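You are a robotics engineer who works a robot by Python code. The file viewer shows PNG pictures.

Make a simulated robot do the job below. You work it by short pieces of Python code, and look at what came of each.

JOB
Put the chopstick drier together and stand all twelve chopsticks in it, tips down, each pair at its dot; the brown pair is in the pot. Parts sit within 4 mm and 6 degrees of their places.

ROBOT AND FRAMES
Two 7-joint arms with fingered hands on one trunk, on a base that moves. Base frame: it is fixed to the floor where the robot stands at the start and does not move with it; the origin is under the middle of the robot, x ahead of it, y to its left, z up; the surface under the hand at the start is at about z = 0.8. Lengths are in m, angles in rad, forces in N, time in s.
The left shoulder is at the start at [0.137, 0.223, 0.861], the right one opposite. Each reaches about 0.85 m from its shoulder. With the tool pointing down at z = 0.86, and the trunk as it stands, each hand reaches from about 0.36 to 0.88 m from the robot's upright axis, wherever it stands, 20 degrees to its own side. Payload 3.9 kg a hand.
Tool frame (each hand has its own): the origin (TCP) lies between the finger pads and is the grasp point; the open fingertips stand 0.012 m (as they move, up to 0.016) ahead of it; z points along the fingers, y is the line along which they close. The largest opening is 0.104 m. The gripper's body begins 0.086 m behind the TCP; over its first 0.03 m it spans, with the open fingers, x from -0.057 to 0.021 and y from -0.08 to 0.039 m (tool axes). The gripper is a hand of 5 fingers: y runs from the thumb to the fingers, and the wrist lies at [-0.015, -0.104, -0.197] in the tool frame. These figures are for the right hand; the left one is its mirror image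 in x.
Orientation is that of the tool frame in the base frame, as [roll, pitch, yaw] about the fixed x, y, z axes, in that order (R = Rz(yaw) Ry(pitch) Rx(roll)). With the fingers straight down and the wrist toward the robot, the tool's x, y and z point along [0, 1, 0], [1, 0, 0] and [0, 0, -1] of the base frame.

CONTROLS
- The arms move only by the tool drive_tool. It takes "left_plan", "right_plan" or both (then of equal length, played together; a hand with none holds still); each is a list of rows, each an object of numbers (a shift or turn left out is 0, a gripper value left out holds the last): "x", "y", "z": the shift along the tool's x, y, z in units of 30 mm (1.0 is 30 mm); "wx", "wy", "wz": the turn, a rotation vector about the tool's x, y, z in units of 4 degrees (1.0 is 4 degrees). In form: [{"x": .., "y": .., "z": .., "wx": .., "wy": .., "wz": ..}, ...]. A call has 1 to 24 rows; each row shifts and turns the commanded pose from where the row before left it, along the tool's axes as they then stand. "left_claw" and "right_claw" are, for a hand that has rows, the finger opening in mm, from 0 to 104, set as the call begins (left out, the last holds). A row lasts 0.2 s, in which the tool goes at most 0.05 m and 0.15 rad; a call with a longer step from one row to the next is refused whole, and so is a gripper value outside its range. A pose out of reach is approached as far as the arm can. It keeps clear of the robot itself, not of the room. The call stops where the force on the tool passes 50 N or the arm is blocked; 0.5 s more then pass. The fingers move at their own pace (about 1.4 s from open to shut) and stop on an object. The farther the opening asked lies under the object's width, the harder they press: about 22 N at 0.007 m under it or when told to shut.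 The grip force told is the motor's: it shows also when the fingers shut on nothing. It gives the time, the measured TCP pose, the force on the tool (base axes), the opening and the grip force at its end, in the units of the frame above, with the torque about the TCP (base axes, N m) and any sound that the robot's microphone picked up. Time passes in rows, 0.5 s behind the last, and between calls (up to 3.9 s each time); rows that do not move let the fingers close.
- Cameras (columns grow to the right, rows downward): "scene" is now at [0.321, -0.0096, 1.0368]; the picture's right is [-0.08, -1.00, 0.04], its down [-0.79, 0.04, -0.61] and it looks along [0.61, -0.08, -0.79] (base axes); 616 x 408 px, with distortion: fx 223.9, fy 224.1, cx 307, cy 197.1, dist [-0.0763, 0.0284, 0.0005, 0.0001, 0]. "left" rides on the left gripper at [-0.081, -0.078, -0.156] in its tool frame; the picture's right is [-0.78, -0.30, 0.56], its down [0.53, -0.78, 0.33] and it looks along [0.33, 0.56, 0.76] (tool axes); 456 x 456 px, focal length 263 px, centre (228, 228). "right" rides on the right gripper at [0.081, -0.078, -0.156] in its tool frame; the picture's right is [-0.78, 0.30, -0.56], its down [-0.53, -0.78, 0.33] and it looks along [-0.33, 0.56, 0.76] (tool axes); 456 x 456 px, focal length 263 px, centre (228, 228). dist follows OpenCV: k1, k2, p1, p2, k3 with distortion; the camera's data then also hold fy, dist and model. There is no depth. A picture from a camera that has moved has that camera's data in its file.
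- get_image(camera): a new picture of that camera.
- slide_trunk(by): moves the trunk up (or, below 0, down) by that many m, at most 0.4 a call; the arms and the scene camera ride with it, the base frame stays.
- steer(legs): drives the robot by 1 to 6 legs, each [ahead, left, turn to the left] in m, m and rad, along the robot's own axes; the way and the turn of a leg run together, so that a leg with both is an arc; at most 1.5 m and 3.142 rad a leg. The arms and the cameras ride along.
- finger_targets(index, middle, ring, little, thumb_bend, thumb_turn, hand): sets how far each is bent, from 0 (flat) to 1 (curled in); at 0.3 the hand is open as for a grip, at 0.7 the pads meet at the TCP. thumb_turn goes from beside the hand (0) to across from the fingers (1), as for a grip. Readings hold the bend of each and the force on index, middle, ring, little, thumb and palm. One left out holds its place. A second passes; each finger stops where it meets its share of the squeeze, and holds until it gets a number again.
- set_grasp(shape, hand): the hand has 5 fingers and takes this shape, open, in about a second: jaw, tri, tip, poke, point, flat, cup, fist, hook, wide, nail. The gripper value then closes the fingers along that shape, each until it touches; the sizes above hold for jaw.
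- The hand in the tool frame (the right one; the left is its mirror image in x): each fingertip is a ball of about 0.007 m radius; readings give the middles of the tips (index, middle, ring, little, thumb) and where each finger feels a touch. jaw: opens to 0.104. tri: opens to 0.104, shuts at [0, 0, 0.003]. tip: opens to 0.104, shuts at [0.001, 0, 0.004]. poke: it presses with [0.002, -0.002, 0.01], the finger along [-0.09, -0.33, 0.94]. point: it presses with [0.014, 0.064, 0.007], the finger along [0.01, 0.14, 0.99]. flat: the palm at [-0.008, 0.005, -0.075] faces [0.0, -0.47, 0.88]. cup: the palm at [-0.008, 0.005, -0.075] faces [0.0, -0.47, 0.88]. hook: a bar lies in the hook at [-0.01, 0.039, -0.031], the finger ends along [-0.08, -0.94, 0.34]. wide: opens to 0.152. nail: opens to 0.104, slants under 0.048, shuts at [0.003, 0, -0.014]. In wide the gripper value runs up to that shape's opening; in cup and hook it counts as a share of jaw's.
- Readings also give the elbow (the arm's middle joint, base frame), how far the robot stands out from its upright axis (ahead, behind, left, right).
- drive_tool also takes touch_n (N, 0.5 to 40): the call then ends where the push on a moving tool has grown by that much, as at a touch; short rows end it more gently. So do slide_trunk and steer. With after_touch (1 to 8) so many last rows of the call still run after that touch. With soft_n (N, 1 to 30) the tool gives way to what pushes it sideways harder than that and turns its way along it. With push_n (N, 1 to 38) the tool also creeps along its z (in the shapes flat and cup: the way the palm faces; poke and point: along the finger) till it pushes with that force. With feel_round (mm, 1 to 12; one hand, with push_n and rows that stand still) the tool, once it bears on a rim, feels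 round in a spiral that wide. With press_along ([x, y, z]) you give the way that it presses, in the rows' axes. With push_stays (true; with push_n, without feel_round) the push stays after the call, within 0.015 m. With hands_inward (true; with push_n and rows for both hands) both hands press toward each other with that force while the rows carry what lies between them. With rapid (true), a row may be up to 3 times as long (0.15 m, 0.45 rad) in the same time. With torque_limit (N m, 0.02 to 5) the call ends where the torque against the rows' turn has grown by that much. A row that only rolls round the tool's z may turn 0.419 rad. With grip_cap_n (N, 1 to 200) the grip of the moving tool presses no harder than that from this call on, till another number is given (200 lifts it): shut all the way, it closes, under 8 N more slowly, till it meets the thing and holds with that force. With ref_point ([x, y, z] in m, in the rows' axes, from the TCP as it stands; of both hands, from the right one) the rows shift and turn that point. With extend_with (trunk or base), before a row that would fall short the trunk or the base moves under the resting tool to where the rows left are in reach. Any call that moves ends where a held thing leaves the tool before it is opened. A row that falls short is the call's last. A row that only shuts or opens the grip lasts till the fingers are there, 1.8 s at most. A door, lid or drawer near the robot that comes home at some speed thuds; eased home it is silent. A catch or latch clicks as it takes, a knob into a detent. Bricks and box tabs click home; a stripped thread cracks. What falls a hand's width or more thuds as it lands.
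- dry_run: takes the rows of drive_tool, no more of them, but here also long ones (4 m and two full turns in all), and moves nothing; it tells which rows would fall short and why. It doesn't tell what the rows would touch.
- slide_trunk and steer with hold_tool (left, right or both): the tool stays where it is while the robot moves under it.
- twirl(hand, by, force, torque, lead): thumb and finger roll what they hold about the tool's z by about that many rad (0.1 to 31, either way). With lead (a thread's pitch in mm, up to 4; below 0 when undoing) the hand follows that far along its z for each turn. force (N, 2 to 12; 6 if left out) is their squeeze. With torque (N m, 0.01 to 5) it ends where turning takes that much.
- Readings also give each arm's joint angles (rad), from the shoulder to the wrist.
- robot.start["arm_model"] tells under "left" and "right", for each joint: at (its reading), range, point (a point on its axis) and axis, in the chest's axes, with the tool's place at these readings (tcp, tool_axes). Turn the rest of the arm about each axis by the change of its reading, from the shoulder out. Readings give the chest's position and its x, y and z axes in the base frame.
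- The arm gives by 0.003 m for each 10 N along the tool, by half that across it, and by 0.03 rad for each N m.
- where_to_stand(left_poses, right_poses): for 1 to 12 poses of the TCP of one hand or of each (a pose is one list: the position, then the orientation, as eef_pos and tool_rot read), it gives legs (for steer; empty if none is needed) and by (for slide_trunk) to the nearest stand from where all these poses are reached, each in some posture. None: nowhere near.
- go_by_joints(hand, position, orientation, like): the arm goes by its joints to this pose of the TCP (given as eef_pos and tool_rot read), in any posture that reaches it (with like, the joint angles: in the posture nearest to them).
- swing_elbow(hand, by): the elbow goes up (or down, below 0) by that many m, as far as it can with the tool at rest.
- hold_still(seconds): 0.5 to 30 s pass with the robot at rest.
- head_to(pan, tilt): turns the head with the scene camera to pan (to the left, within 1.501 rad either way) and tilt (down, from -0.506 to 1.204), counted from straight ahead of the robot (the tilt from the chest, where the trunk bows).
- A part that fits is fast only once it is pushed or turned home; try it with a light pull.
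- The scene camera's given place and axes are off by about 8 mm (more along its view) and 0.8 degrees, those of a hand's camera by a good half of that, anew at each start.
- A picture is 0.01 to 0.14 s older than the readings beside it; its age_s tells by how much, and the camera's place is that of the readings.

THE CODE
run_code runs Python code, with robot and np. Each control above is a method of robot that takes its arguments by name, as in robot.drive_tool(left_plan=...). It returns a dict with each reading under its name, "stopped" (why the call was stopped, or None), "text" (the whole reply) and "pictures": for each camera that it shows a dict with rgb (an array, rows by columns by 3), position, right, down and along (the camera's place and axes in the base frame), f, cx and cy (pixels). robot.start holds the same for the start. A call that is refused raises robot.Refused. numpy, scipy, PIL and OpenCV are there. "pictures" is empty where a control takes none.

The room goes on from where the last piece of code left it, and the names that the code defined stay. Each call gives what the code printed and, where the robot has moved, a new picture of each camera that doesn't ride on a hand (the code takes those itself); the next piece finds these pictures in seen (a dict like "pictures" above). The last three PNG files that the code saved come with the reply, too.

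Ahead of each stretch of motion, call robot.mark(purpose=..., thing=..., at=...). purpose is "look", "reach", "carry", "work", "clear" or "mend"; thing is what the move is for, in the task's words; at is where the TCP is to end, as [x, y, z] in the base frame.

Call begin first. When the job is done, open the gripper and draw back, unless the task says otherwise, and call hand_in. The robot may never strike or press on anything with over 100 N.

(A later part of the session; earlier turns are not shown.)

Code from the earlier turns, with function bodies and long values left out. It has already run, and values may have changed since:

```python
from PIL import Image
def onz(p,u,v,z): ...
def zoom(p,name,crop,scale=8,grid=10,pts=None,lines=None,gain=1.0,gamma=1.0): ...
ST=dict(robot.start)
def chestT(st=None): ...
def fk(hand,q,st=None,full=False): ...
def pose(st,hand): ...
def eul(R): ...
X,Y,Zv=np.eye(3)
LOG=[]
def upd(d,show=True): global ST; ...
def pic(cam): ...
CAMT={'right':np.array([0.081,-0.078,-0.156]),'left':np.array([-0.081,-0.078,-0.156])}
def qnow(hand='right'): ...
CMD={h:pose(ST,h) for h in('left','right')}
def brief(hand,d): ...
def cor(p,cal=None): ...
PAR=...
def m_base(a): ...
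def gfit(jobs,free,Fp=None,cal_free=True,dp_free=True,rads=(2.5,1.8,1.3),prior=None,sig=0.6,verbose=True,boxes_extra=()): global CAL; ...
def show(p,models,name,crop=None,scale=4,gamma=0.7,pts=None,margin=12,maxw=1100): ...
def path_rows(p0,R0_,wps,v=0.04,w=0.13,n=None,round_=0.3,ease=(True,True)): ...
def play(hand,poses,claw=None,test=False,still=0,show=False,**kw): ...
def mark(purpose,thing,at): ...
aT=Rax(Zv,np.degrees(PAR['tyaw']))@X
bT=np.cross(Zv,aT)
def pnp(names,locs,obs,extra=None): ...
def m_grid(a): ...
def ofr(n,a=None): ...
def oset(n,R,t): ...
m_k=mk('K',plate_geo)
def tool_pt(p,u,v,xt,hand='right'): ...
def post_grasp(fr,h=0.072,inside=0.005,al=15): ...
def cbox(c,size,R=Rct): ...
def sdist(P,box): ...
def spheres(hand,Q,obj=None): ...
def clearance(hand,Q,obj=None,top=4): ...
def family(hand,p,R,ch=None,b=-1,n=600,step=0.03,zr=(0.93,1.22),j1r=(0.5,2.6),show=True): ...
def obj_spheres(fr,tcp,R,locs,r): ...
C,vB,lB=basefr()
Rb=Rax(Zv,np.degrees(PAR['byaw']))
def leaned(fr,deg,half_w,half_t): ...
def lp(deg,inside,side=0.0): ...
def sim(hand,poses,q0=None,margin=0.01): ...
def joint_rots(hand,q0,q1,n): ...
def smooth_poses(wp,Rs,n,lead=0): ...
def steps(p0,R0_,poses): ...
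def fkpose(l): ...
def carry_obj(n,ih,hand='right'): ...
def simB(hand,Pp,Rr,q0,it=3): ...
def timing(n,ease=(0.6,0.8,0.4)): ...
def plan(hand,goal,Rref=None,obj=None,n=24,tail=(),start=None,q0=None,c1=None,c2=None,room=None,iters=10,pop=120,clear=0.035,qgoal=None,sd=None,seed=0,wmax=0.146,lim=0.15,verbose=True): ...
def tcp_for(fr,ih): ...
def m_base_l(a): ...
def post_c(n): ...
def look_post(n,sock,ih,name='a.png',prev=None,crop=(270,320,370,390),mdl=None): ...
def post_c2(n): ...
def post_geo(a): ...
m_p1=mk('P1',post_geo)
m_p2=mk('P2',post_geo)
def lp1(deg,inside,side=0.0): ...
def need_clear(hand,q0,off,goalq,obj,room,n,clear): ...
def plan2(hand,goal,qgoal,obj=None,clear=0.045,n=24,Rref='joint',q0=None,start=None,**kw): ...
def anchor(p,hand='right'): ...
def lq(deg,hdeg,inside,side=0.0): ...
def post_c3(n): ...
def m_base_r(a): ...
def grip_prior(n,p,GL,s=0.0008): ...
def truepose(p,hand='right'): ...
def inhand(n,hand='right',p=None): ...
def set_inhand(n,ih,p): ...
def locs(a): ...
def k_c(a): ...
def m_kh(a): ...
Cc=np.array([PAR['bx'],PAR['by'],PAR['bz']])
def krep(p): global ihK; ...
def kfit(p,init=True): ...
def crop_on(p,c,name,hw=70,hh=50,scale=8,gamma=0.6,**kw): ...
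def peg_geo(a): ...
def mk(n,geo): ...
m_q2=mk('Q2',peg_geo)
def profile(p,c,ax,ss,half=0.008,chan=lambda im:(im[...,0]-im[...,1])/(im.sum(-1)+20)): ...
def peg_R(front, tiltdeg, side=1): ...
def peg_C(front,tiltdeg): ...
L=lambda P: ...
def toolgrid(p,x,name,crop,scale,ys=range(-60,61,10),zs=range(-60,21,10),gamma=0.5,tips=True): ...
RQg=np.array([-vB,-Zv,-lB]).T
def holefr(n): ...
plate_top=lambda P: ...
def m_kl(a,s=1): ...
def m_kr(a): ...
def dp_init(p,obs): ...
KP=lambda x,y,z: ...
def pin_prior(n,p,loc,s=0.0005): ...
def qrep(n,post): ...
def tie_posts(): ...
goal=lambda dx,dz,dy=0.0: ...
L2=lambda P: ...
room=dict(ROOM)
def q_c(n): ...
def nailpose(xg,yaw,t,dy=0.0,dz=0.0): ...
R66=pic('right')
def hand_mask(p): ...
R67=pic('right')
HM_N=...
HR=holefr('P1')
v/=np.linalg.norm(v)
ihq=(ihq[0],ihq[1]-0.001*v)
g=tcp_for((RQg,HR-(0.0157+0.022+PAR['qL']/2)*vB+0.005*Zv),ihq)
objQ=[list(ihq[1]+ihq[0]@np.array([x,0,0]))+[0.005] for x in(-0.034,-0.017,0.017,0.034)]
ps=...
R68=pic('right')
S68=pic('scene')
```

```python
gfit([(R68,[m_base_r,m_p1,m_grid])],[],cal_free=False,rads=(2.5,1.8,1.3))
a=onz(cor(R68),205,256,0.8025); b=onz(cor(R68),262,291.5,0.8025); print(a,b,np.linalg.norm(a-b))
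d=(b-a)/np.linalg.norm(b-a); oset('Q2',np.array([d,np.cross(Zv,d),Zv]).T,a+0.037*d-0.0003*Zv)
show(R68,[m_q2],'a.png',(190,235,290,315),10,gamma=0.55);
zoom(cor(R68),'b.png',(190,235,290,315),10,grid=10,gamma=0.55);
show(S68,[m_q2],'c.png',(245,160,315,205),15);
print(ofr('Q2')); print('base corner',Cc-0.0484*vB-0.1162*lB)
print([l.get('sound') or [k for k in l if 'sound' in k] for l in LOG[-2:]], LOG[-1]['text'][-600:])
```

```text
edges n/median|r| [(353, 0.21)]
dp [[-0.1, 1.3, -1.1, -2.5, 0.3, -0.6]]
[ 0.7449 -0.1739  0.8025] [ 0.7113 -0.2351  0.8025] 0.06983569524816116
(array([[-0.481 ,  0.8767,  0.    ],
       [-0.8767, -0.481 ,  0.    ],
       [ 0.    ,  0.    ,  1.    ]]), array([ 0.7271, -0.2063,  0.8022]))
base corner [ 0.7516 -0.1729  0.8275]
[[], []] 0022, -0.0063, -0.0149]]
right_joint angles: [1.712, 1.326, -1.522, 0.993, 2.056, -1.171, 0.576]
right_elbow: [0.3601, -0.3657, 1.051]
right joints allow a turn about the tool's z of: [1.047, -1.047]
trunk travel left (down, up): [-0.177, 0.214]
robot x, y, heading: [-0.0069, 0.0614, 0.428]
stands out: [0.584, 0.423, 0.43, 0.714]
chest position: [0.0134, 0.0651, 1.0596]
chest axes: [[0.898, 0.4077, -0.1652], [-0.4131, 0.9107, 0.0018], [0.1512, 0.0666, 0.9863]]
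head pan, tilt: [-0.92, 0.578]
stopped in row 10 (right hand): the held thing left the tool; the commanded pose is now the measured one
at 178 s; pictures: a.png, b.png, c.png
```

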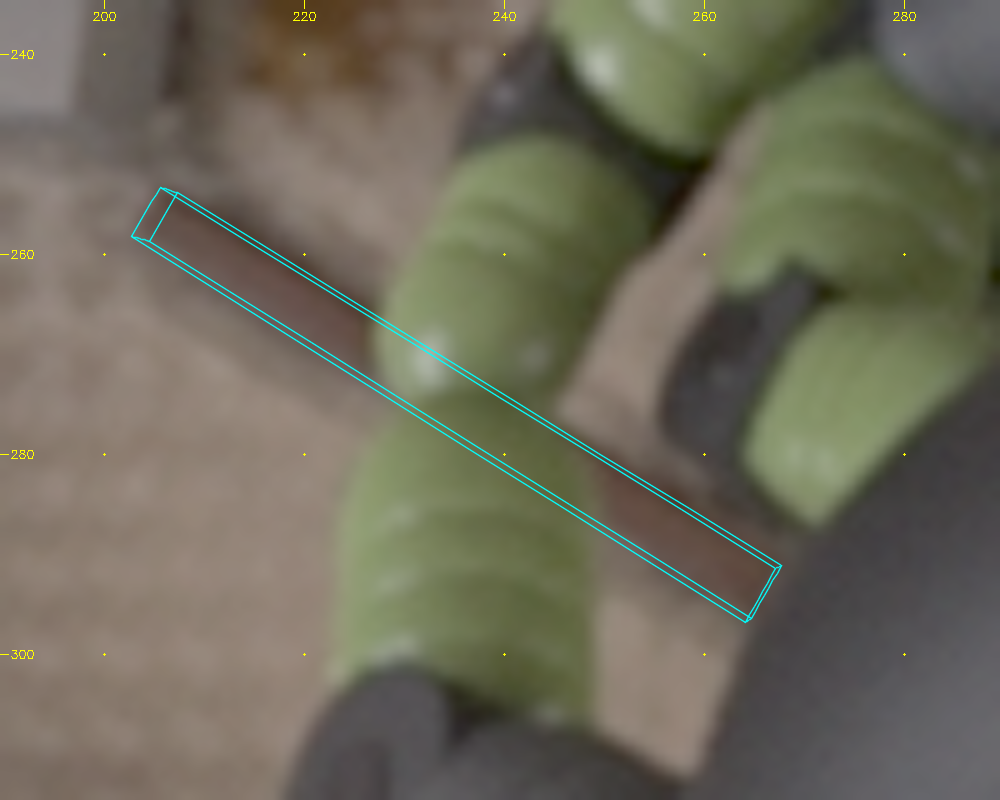

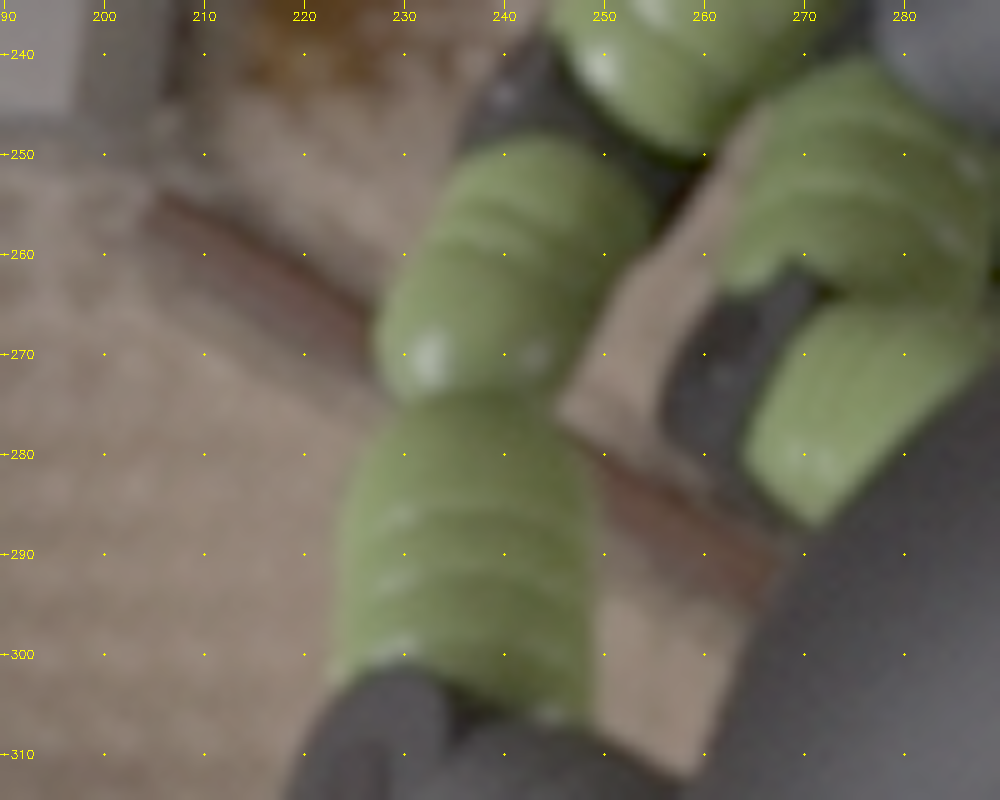

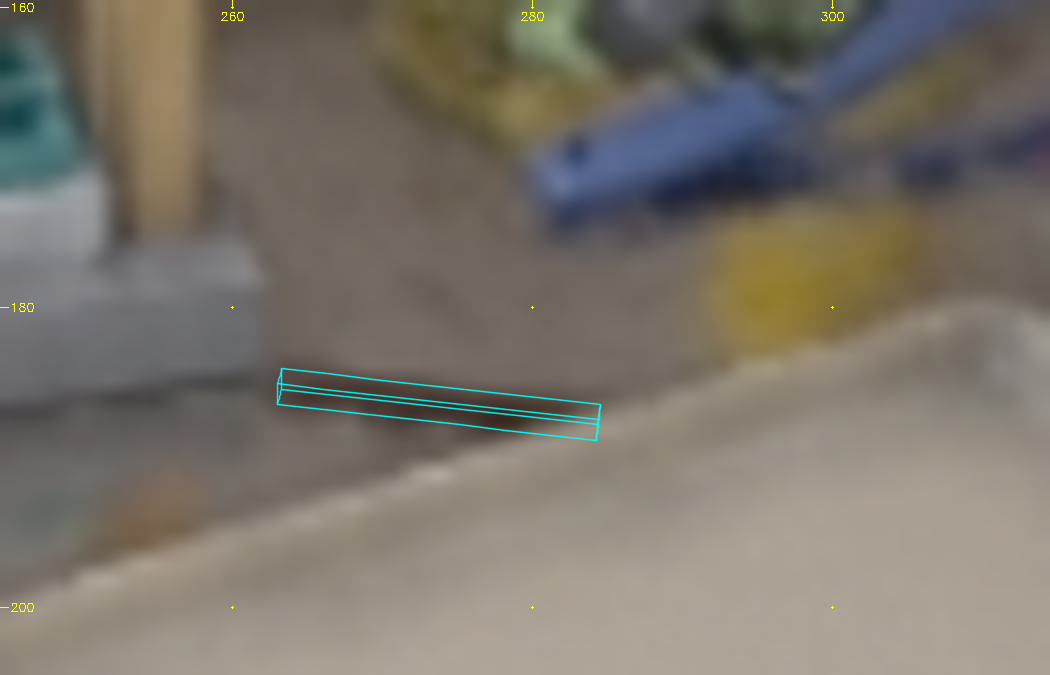

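```python
f2=ofr('Q2'); ax2=f2[0][:,0]
Rc,tc=chestT()
ih0=(np.array([[-1,0,0],[0,1,0],[0,0,-1.0]]),np.array([0.003,-0.001,-0.0105]))
for sh in(0.08,0.11,0.14):
    ch=(Rc,tc-sh*bT); print('shift',sh)
    for dx in(-0.058,-0.035):
        g=tcp_for((RQg,HR+dx*vB),ih0); family('right',g[0],g[1],ch=ch,step=0.06,zr=(1.0,1.1))
    g=tcp_for(f2,ih0); family('right',g[0],g[1],ch=ch,step=0.06,zr=(1.0,1.1))
g1=tcp_for((RQg,HR-0.033*vB),ih0); g2=tcp_for(f2,ih0)
d=robot.where_to_stand(right_poses=[[float(x) for x in list(g_[0])+list(eul(g_[1]))] for g_ in(g1,g2)]); print(d['text'])
print(g2, 'thumb IP aT dist to rim',(g2[0]+g2[1]@np.array([0.002,-0.047,-0.02]))@aT-0.644, (g2[0]+g2[1]@np.array([0.0,-0.058,-0.045]))@aT-0.644)
print('cam',g2[0]+g2[1]@CAMT['right'])
```

```text
shift 0.08
       [ 1.39  1.06 -0.84  0.96  2.05 -1.49  1.94] [ 0.42 -0.39  1.01]
       [ 1.88  1.13 -1.75  0.96  2.54 -1.3   1.78] [ 0.41 -0.4   1.07]
       [ 1.41  0.92 -0.65  0.76  1.85 -1.61  1.89] [ 0.44 -0.35  1.  ]
       [ 1.78  1.03 -1.58  0.76  2.47 -1.4   1.75] [ 0.43 -0.37  1.06]
       [ 1.41  1.08 -1.31  1.53  0.78 -1.42  1.42] [ 0.42 -0.39  1.  ]
       [ 1.91  1.05 -2.03  1.53  0.99 -1.21  1.59] [ 0.42 -0.38  1.08]
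shift 0.11
       [ 1.4   1.06 -0.9   1.04  2.07 -1.41  2.  ] [ 0.42 -0.41  1.01]
       [ 1.9   1.11 -1.78  1.04  2.55 -1.22  1.82] [ 0.42 -0.42  1.08]
       [ 1.41  0.94 -0.76  0.86  1.93 -1.52  1.95] [ 0.44 -0.38  1.  ]
       [ 1.81  1.03 -1.65  0.86  2.5  -1.31  1.79] [ 0.44 -0.4   1.07]
       [ 1.48  1.03 -1.41  1.54  0.8  -1.44  1.49] [ 0.43 -0.4   1.01]
       [ 1.88  1.   -1.98  1.54  0.98 -1.26  1.64] [ 0.44 -0.39  1.07]
shift 0.14
       [ 1.41  1.04 -0.93  1.11  2.07 -1.35  2.06] [ 0.43 -0.44  1.01]
       [ 1.94  1.09 -1.85  1.11  2.57 -1.15  1.86] [ 0.43 -0.45  1.08]
       [ 1.42  0.94 -0.82  0.94  1.96 -1.45  2.01] [ 0.45 -0.41  1.  ]
       [ 1.81  1.02 -1.63  0.94  2.47 -1.25  1.86] [ 0.44 -0.43  1.06]
       [ 1.52  0.97 -1.46  1.54  0.8  -1.47  1.55] [ 0.45 -0.41  1.01]
       [ 1.87  0.93 -1.98  1.54  0.99 -1.3   1.69] [ 0.45 -0.41  1.07]
legs: [[0.0, -0.225, 0.0]]
by: 0.0
(array([ 0.7265, -0.2094,  0.7917]), array([[ 0.481 ,  0.8767,  0.    ],
       [ 0.8767, -0.481 ,  0.    ],
       [ 0.    ,  0.    , -1.    ]])) thumb IP aT dist to rim 0.008795961173808542 -0.0011954350590034357
cam [ 0.6971 -0.1009  0.9477]
at 178 s; pictures: scene
```

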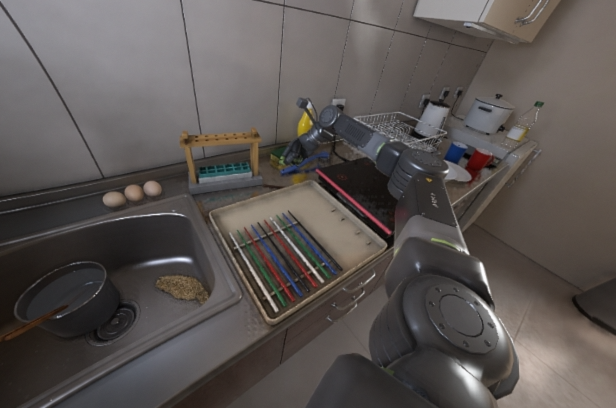

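```python
h=ST['robot x, y, heading'][2]; w=-0.09*bT
leg=[float(w[0]*np.cos(h)+w[1]*np.sin(h)),float(-w[0]*np.sin(h)+w[1]*np.cos(h)),0.0]; print(leg)
mark('mend','second peg',g2[0])
d=robot.steer(legs=[leg],hold_tool='right'); upd(d,False); CMD['right']=pose(ST,'right'); brief('right',d); print(ST['robot x, y, heading'],ST['chest position'],ST['left_eef_pos'])
R69=pic('right'); S69=pic('scene')
show(R69,[m_base_r,m_p1,m_grid,m_q2],'a.png',(40,120,300,340),4,gamma=0.6);
show(S69,[m_base,m_p1,m_p2,m_k,m_q2],'b.png');
```

```text
[-0.025271980744560676, -0.0863789730735817, 0.0]
t 180.5 stopped None pos [ 0.7204 -0.2231  0.8874] err [0. 0. 0.] rot err [0. 0. 0.] F [-0.2, -0.3, 0.4] T [-0.02, 0.03, 0.0] open 0.0 grip 5.1
   q [1.703, 1.316, -1.511, 1.274, 1.92, -1.051, 0.871] elbow [0.3734, -0.4539, 1.0518] ff [0.1, 0.0, 0.0, 0.0, 0.0, 0.0]
[0.0069, -0.0342, 0.419] [0.0275, -0.0242, 1.0595] [0.4029, 0.3188, 1.2549]
at 181 s; pictures: scene, a.png, b.png
```

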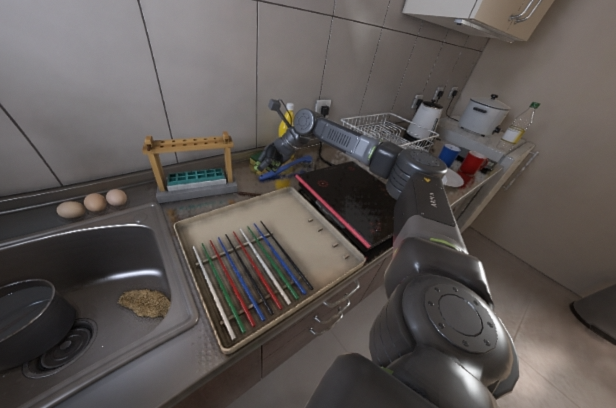

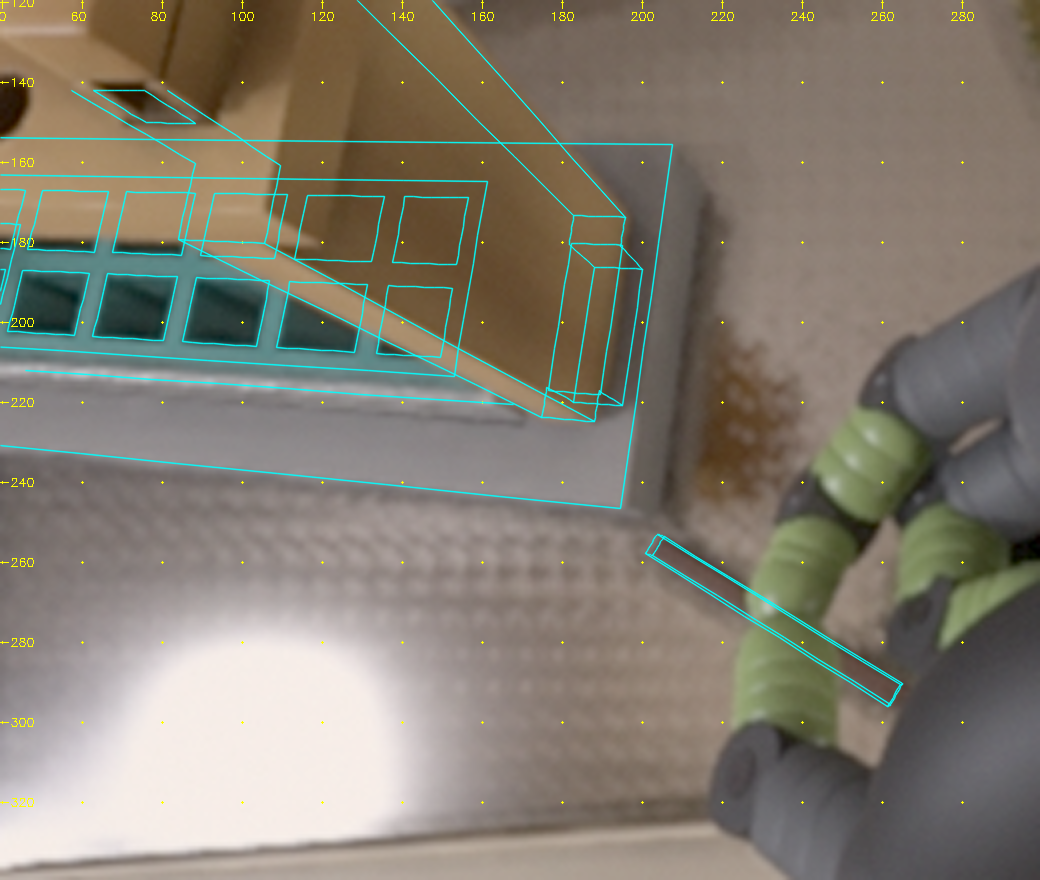

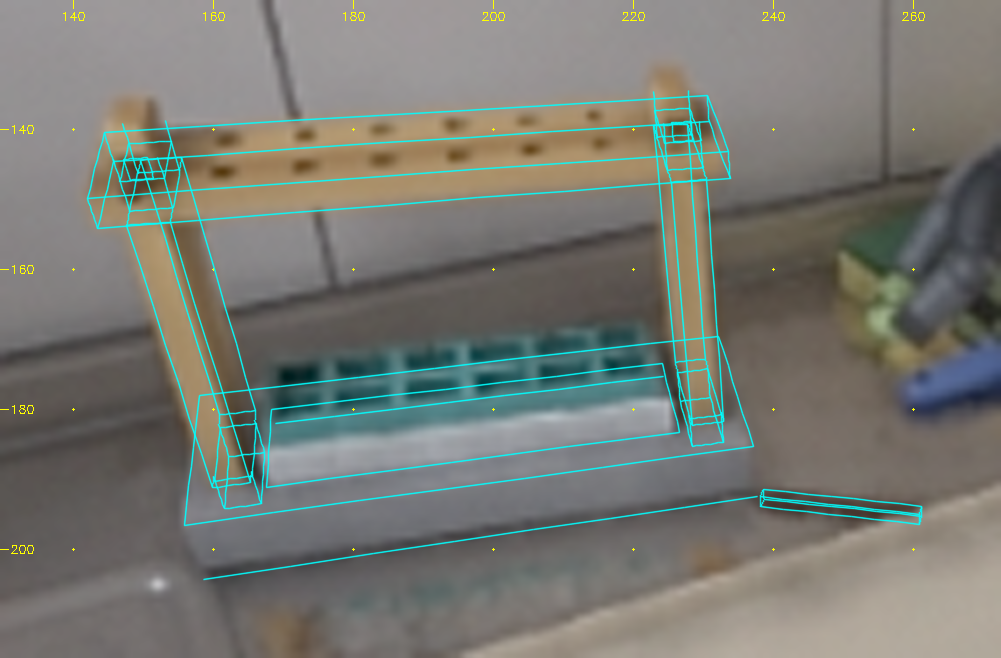

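```python
gfit([(R69,[m_base_r,m_p1,m_grid])],[],cal_free=False,rads=(2.5,1.8,1.3)); anchor(R69)
pre=(g2[0]+0.04*Zv,g2[1])
ps=path_rows(*CMD['right'],[pre],v=0.02,w=0.12)
off=CMD['right'][0]-fk('right',qnow('right'))[0]
Q,er=sim('right',[(p-off,R) for p,R in ps]); print(Q[-1],er.max(),clearance('right',Q,top=6))
t=play('right',ps,test=True)
if 'every' in t:
    play('right',ps,claw=16)
    R70=pic('right'); R70['masks']=[HM_N]; print(ST['right_fingertips'])
    gfit([(R70,[m_base_r,m_p1,m_grid])],[],cal_free=False,rads=(3,1.8,1.3))
    show(R70,[m_q2],'a.png',(140,220,290,340),7,gamma=0.55);
    Image.fromarray(R70['rgb']).resize((912,912),Image.BICUBIC).save('b.png')
```

```text
edges n/median|r| [(356, 0.26)]
dp [[0.4, 2.0, -1.6, -1.2, -1.6, -0.7]]
[ 1.8151  1.0848 -1.7466  1.5646  0.9609 -1.3857  1.4975] 8.212305308415875e-16 [(-0.006, 'counter', 'hand0', 9), (0.019, 'counter2', 'hand0', 9), (0.03, 'drier', 'hand0', 9), (0.041, 'plate', 'hand4', 9), (0.041, 'postR', 'hand4', 9), (0.047, 'brush', 'hand1', 9)]
10 rows: every row is in reach
t 183.0 stopped None pos [ 0.7273 -0.2107  0.8322] err [ 0.0008 -0.0013  0.0005] rot err [-0.002  0.     0.001] F [0.6, -0.5, 0.3] T [0.01, -0.01, -0.01] open 0.0157 grip 0.1
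   q [1.799, 1.086, -1.731, 1.567, 0.949, -1.386, 1.501] elbow [0.4238, -0.3966, 1.0651] ff [0.1, 0.0, 0.0, 0.0, 0.0, 0.0]
   >> right joints allow a turn about the tool's z of: [1.571, -2.443]
[[0.004, 0.0149, -0.0129], [-0.0092, -0.0037, -0.0484], [-0.0248, -0.0071, -0.0568], [-0.0357, -0.0081, -0.0622], [0.0029, -0.0162, -0.0151]]

edges n/median|r| [(343, 0.27)]
dp [[1.4, -0.1, -0.5, -2.1, 3.5, 1.7]]
at 183 s; pictures: scene, a.png, b.png
```

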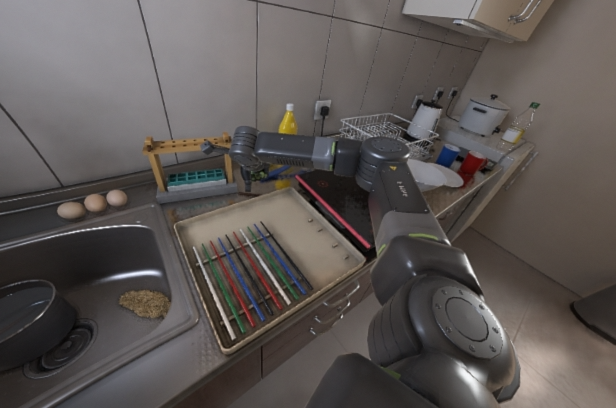

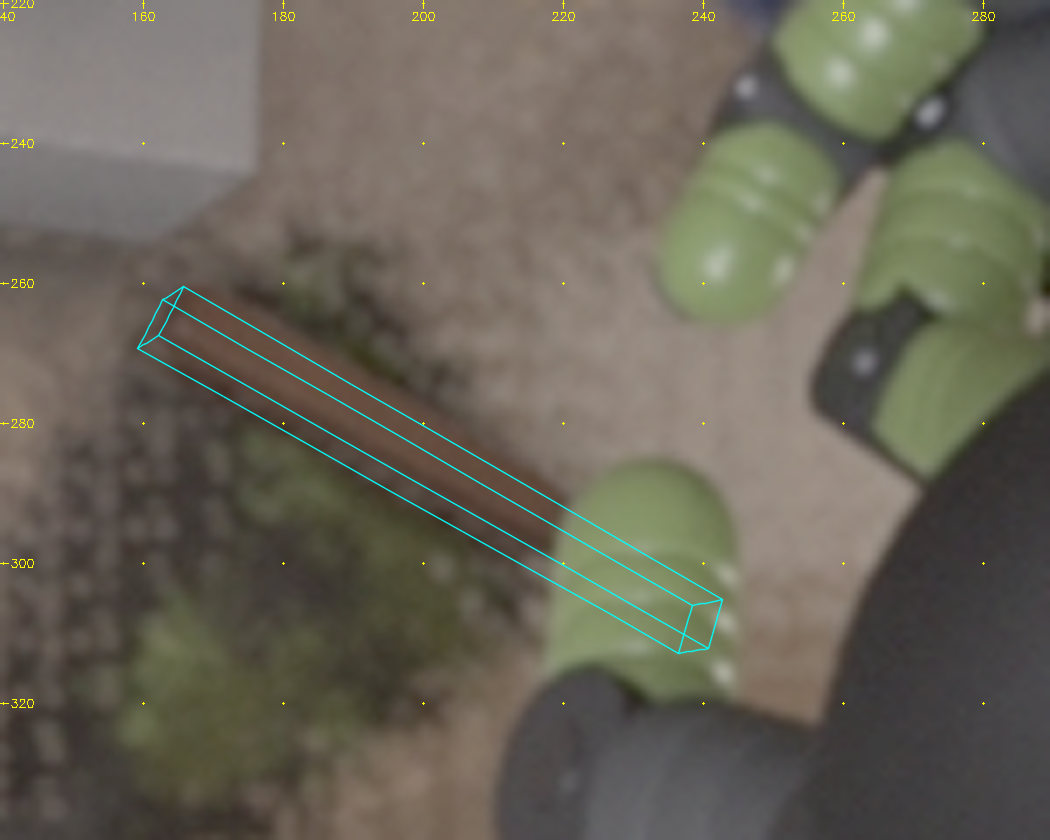

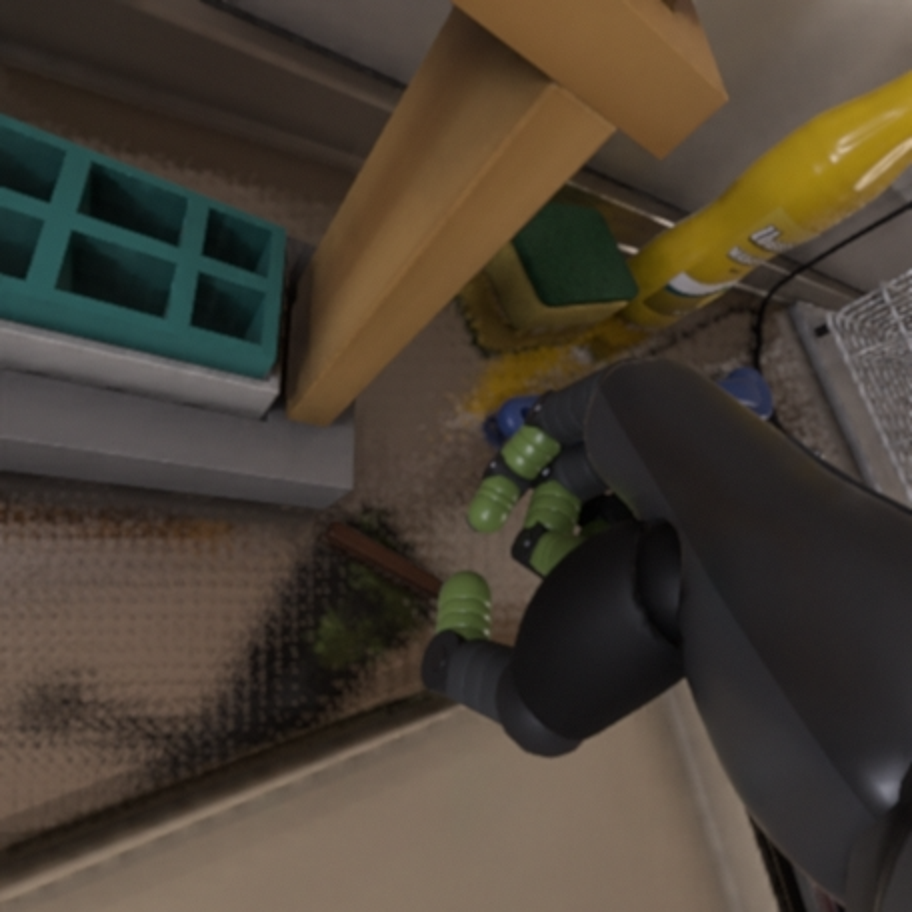

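```python
pnp(['Q2x','Q2y','Q2yaw'],lambda a:np.vstack([q_c('Q2')(a),[ofr('Q2',a)[1]+0.037*ofr('Q2',a)[0][:,0]+0.003*Zv]]),[(0,(R70,169.3,260)),(2,(R70,165,267)),(4,(R69,265.5,291.5))])
gfit([(R70,[m_q2])],['Q2x','Q2y','Q2yaw'],cal_free=False,dp_free=False,rads=(1.5,1.2))
show(R70,[m_q2],'b.png',(140,220,290,340),7,gamma=0.55);
f2=ofr('Q2'); ax2=f2[0][:,0]; anchor(R70)
RN=peg_R(-ax2,0); pN=f2[1]+0.002*ax2-0.003*Zv-RN@np.array([0.003,-0.0007,-0.0075])
ps=path_rows(*CMD['right'],[(pN+0.011*Zv,RN)],n=4,ease=(True,False))+[(pN+dz*Zv,RN) for dz in(0.006,0.003,0.001,-0.0005,-0.002,-0.0035)]
d=play('right',ps,touch_n=2.5)
R71=pic('right'); R71['masks']=[HM_N]; print(ST['right_fingertips'],ST['right_touch'])
R71['dp']=R70['dp'].copy()
gfit([(R71,[m_base_r,m_p1,m_grid])],[],cal_free=False,rads=(2.5,1.8,1.3))
pos,R=truepose(R71)
for i in(0,4): print('tip',i,(f2[0].T@(pos+R@np.array(ST['right_fingertips'][i])-f2[1])*1e3).round(1))
show(R71,[m_q2],'a.png',(170,220,300,330),8,gamma=0.55);
```

```text
{'Q2x': 0.7284, 'Q2y': -0.2086, 'Q2yaw': 0.0209} res [-1.1 -0.4 -0.2 -0.3  1.7  1. ]
Q2x=0.7283(0.2) Q2y=-0.2079(0.3) Q2yaw=0.0165(5.9)
edges n/median|r| [(43, 0.23)]
t 185.9 stopped stopped in row 10 (right hand): the force on the tool changed by as much as was asked; the commanded pose now lies on the row's line, as far along as the tool got pos [ 0.7271 -0.2108  0.7913] err [0.0006 0.0018 0.0031] rot err [ 0.009 -0.002 -0.007] F [-0.9, -0.3, 1.1] T [0.0, -0.02, -0.01] open 0.0171 grip 0.2
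   q [1.714, 1.084, -1.738, 1.552, 0.908, -1.304, 1.541] elbow [0.4261, -0.3953, 1.0488] ff [1.1, 0.1, 0.1, 0.0, 0.0, 0.0]
   >> right joints allow a turn about the tool's z of: [1.571, -2.269]
   >> stopped in row 10 (right hand): the force on the tool changed by as much as was asked; the commanded pose now lies on the row's line, as far along as the tool got
[[0.0029, 0.0149, -0.0143], [-0.0097, -0.0044, -0.0475], [-0.0248, -0.0071, -0.0568], [-0.0357, -0.0081, -0.0622], [0.0029, -0.0162, -0.0151]] [[0.0066, 0.0171, -0.0069], None, None, None, None]

edges n/median|r| [(333, 0.4)]
dp [[0.5, 0.2, -0.7, -0.8, 2.1, 0.8]]
tip 0 [ 0.9 16.4  4.1]
tip 4 [  0.8 -14.7   5. ]
at 186 s; pictures: scene, b.png, a.png
```

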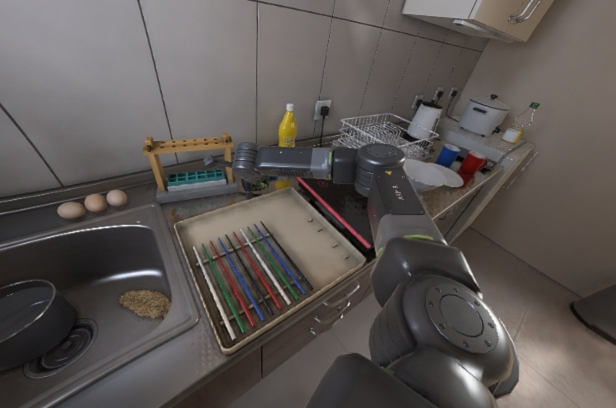

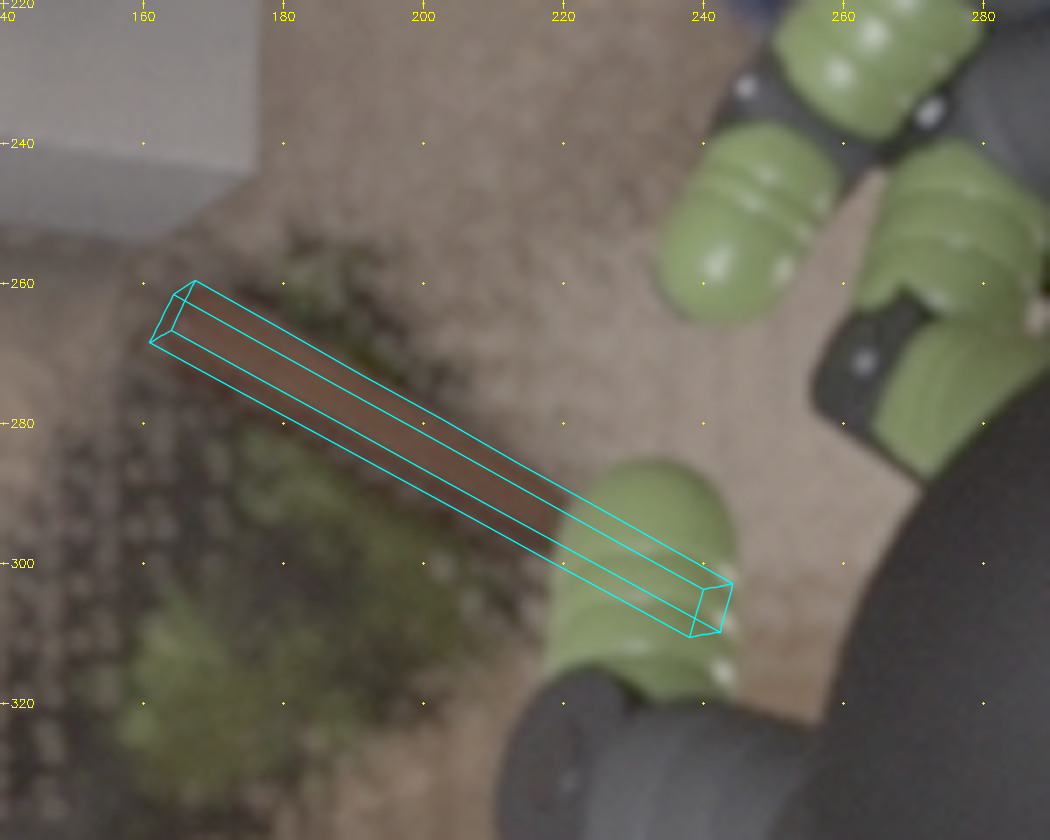

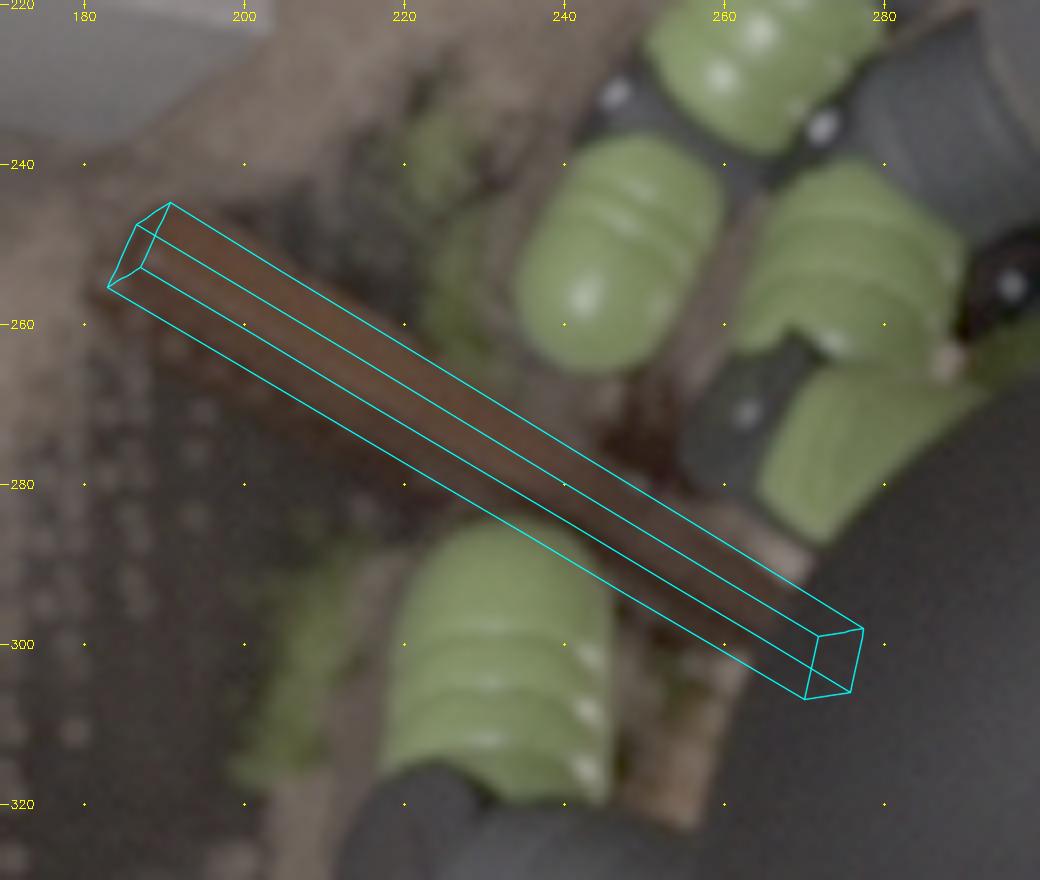

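```python
play('right',[],still=3,push_n=4); print(ST['right_fingertips'][0],ST['right_fingertips'][4],ST['right_touch'])
play('right',[],claw=0,still=1,push_n=4,grip_cap_n=5); print(ST['right_fingertips'][0],ST['right_fingertips'][4],ST['right_touch'])
R72=pic('right')
play('right',[],claw=0,still=2,push_n=3,grip_cap_n=12); print(ST['right_fingertips'][0],ST['right_fingertips'][4],ST['right_touch'])
R73=pic('right')
zoom(cor(R72),'a.png',(170,220,290,320),9,grid=10,gamma=0.55);
zoom(cor(R73),'b.png',(170,220,290,320),9,grid=10,gamma=0.55);
```

```text
t 186.7 stopped None pos [ 0.727  -0.2111  0.7916] err [-0.0001 -0.0003  0.0003] rot err [ 0.001 -0.003  0.002] F [0.8, 0.3, 2.5] T [-0.07, -0.06, 0.01] open 0.0162 grip 0.0
   q [1.714, 1.086, -1.738, 1.552, 0.906, -1.302, 1.541] elbow [0.4261, -0.3953, 1.0488] ff [3.3, 0.1, 0.0, 0.1, 0.0, 0.1]
   >> right joints allow a turn about the tool's z of: [1.571, -2.269]
[0.0029, 0.0149, -0.0143] [0.0029, -0.0162, -0.0151] [[0.0062, 0.0147, -0.0074], None, None, None, None]
t 187.8 stopped None pos [ 0.7261 -0.2119  0.7916] err [-0.0009 -0.0008  0.    ] rot err [ 0.     0.    -0.004] F [-0.1, -1.2, 1.4] T [-0.01, -0.02, -0.02] open 0.0067 grip 4.7
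   q [1.712, 1.086, -1.737, 1.552, 0.904, -1.302, 1.543] elbow [0.4242, -0.3989, 1.0453] ff [4.6, 0.1, 0.1, 0.1, 1.8, 0.0]
   >> right joints allow a turn about the tool's z of: [1.571, -2.269]
[0.004, 0.008, -0.0152] [0.0038, -0.0109, -0.016] [[0.0054, 0.0078, -0.0101], None, None, None, [0.003, -0.0057, -0.0154]]
t 188.8 stopped None pos [ 0.7268 -0.2115  0.7921] err [0.0007 0.0004 0.0005] rot err [-0.001 -0.001  0.002] F [0.0, -0.6, 3.9] T [-0.01, -0.06, -0.02] open 0.0039 grip 12.0
   q [1.712, 1.086, -1.737, 1.552, 0.904, -1.304, 1.543] elbow [0.4242, -0.3989, 1.0453] ff [11.6, 0.0, 0.0, 0.0, 9.5, 0.0]
   >> right joints allow a turn about the tool's z of: [1.571, -2.269]
[0.0042, 0.0076, -0.0141] [0.003, -0.0109, -0.0161] [[0.0029, 0.0046, -0.0093], None, None, None, [0.0013, -0.004, -0.0112]]
at 189 s; pictures: scene, a.png, b.png
```

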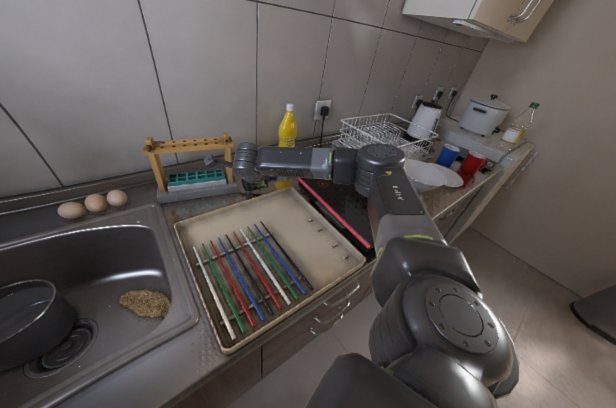

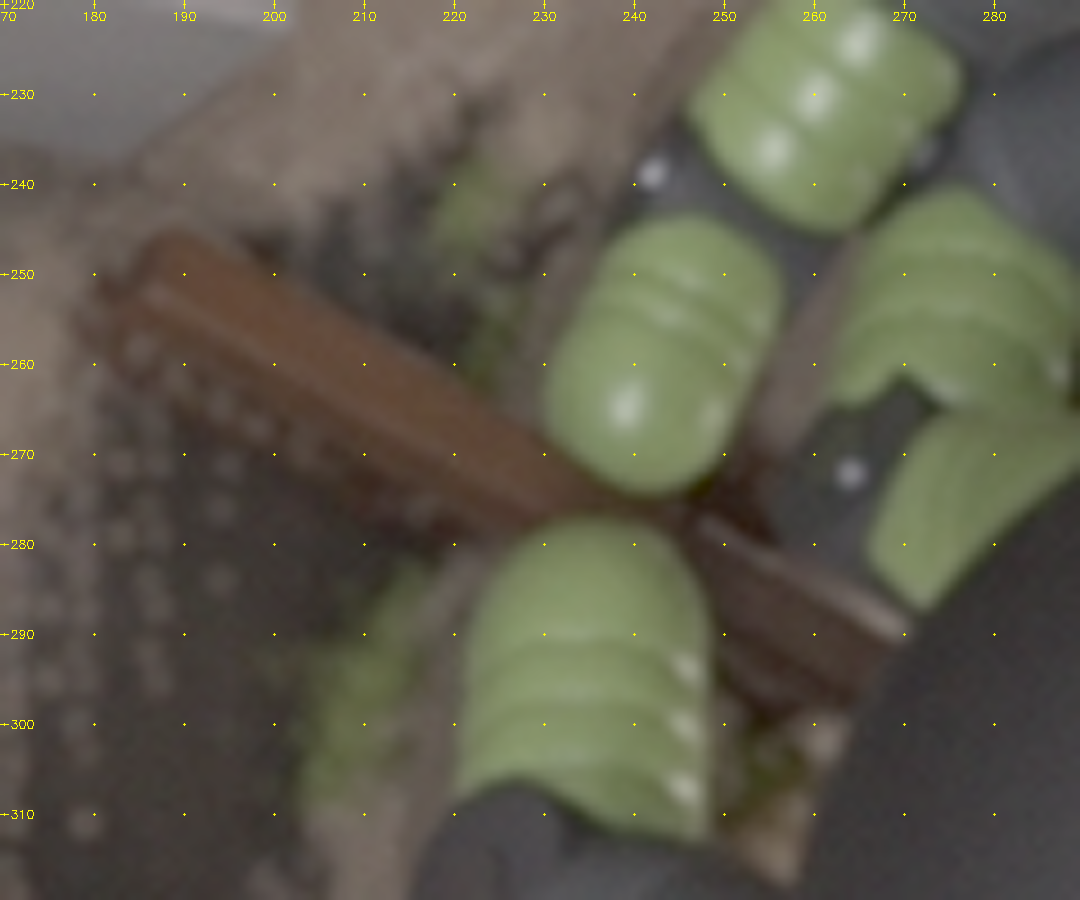

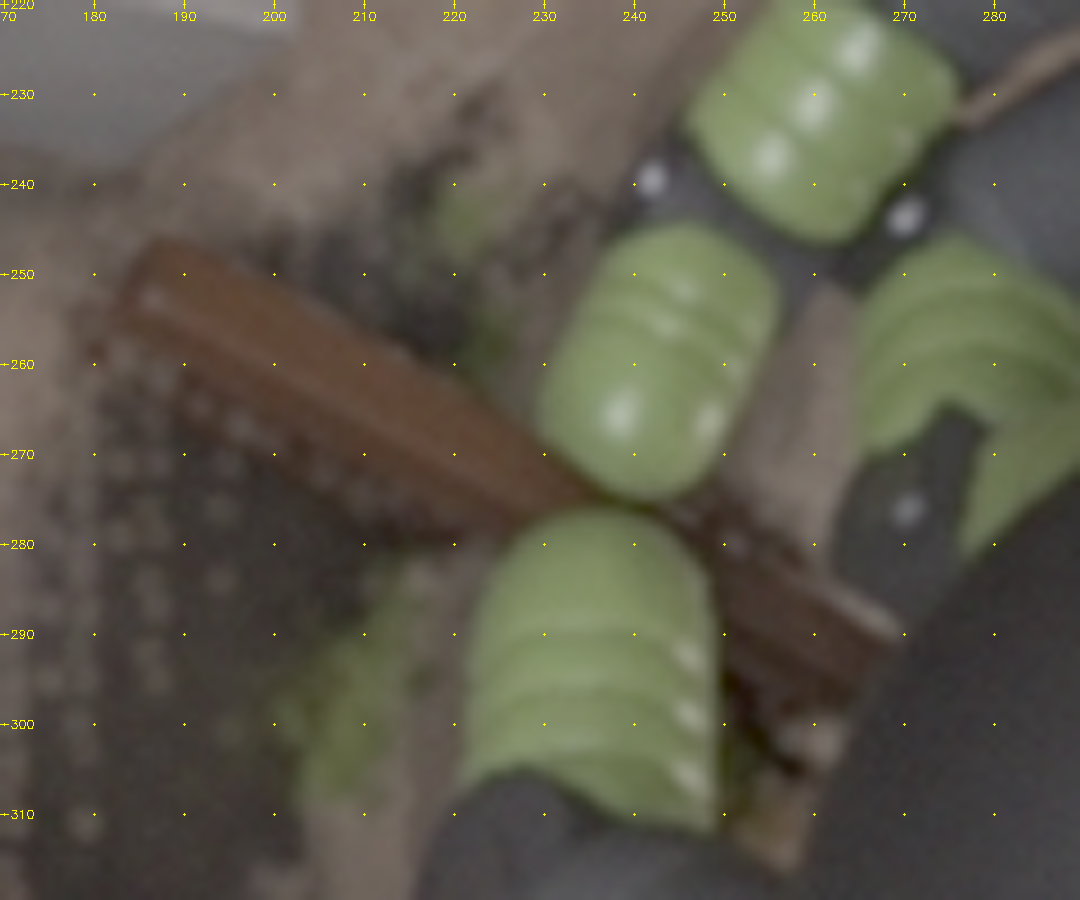

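```python
R73['masks']=[HM_N]; R73['dp']=R71['dp'].copy()
gfit([(R73,[m_base_r,m_p1,m_grid])],[],cal_free=False,rads=(2.5,1.8,1.3),verbose=False)
gfit([(R73,[m_q2])],['Q2x','Q2y','Q2yaw'],cal_free=False,dp_free=False,rads=(2.5,1.8,1.3))
ihq=inhand('Q2',p=R73); print(ihq)
p,R=CMD['right']
mark('carry','second peg',HR-0.04*vB)
play('right',[(p+dz*Zv,R) for dz in(0.003,0.008,0.011)]); print(ST['right_fingertips'][0],ST['right_fingertips'][4],ST['right_touch'])
R74=pic('right')
d=robot.hold_still(seconds=2.0); upd(d,False); brief('right',d); print(ST['right_fingertips'][0],ST['right_fingertips'][4],ST['right_touch'])
R75=pic('right')
set_inhand('Q2',ihq,R74); show(R74,[m_q2],'a.png',(170,220,290,320),9,gamma=0.55);
set_inhand('Q2',ihq,R75); show(R75,[m_q2],'b.png',(170,220,290,320),9,gamma=0.55);
```

```text
Q2x=0.7289(0.1) Q2y=-0.2074(0.2) Q2yaw=0.0452(4.8)
edges n/median|r| [(41, 0.25)]
(array([[-0.9994,  0.0352,  0.0076],
       [ 0.0352,  0.9994, -0.0012],
       [-0.0076, -0.001 , -1.    ]]), array([ 0.0049, -0.0009, -0.01  ]))
t 189.8 stopped None pos [ 0.726  -0.2109  0.8017] err [-0.0008  0.0006 -0.0014] rot err [-0.001  0.003  0.   ] F [-0.8, -0.1, -0.7] T [-0.01, 0.02, 0.0] open 0.0033 grip 12.2
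   q [1.728, 1.089, -1.724, 1.559, 0.916, -1.325, 1.525] elbow [0.4213, -0.3963, 1.0505] ff [8.5, 0.1, 0.0, 0.0, 8.5, 0.1]
   >> right joints allow a turn about the tool's z of: [1.571, -2.269]
[0.0056, 0.0077, -0.0143] [0.003, -0.0109, -0.0161] [[0.0031, 0.0034, -0.011], None, None, None, [0.0024, -0.0042, -0.0123]]
t 191.8 stopped None pos [ 0.726  -0.2109  0.8016] err [-0.0008  0.0006 -0.0015] rot err [-0.001  0.003  0.   ] F [0.2, -0.3, -0.1] T [0.06, 0.0, -0.02] open 0.0029 grip 11.8
   q [1.726, 1.089, -1.724, 1.559, 0.916, -1.325, 1.525] elbow [0.4213, -0.3963, 1.0505] ff [9.1, 0.0, 0.1, 0.0, 9.0, 0.1]
[0.0046, 0.007, -0.0141] [0.0038, -0.0108, -0.0157] [[0.0017, 0.0013, -0.0106], None, None, None, [0.002, -0.0054, -0.0126]]
at 192 s; pictures: scene, a.png, b.png
```

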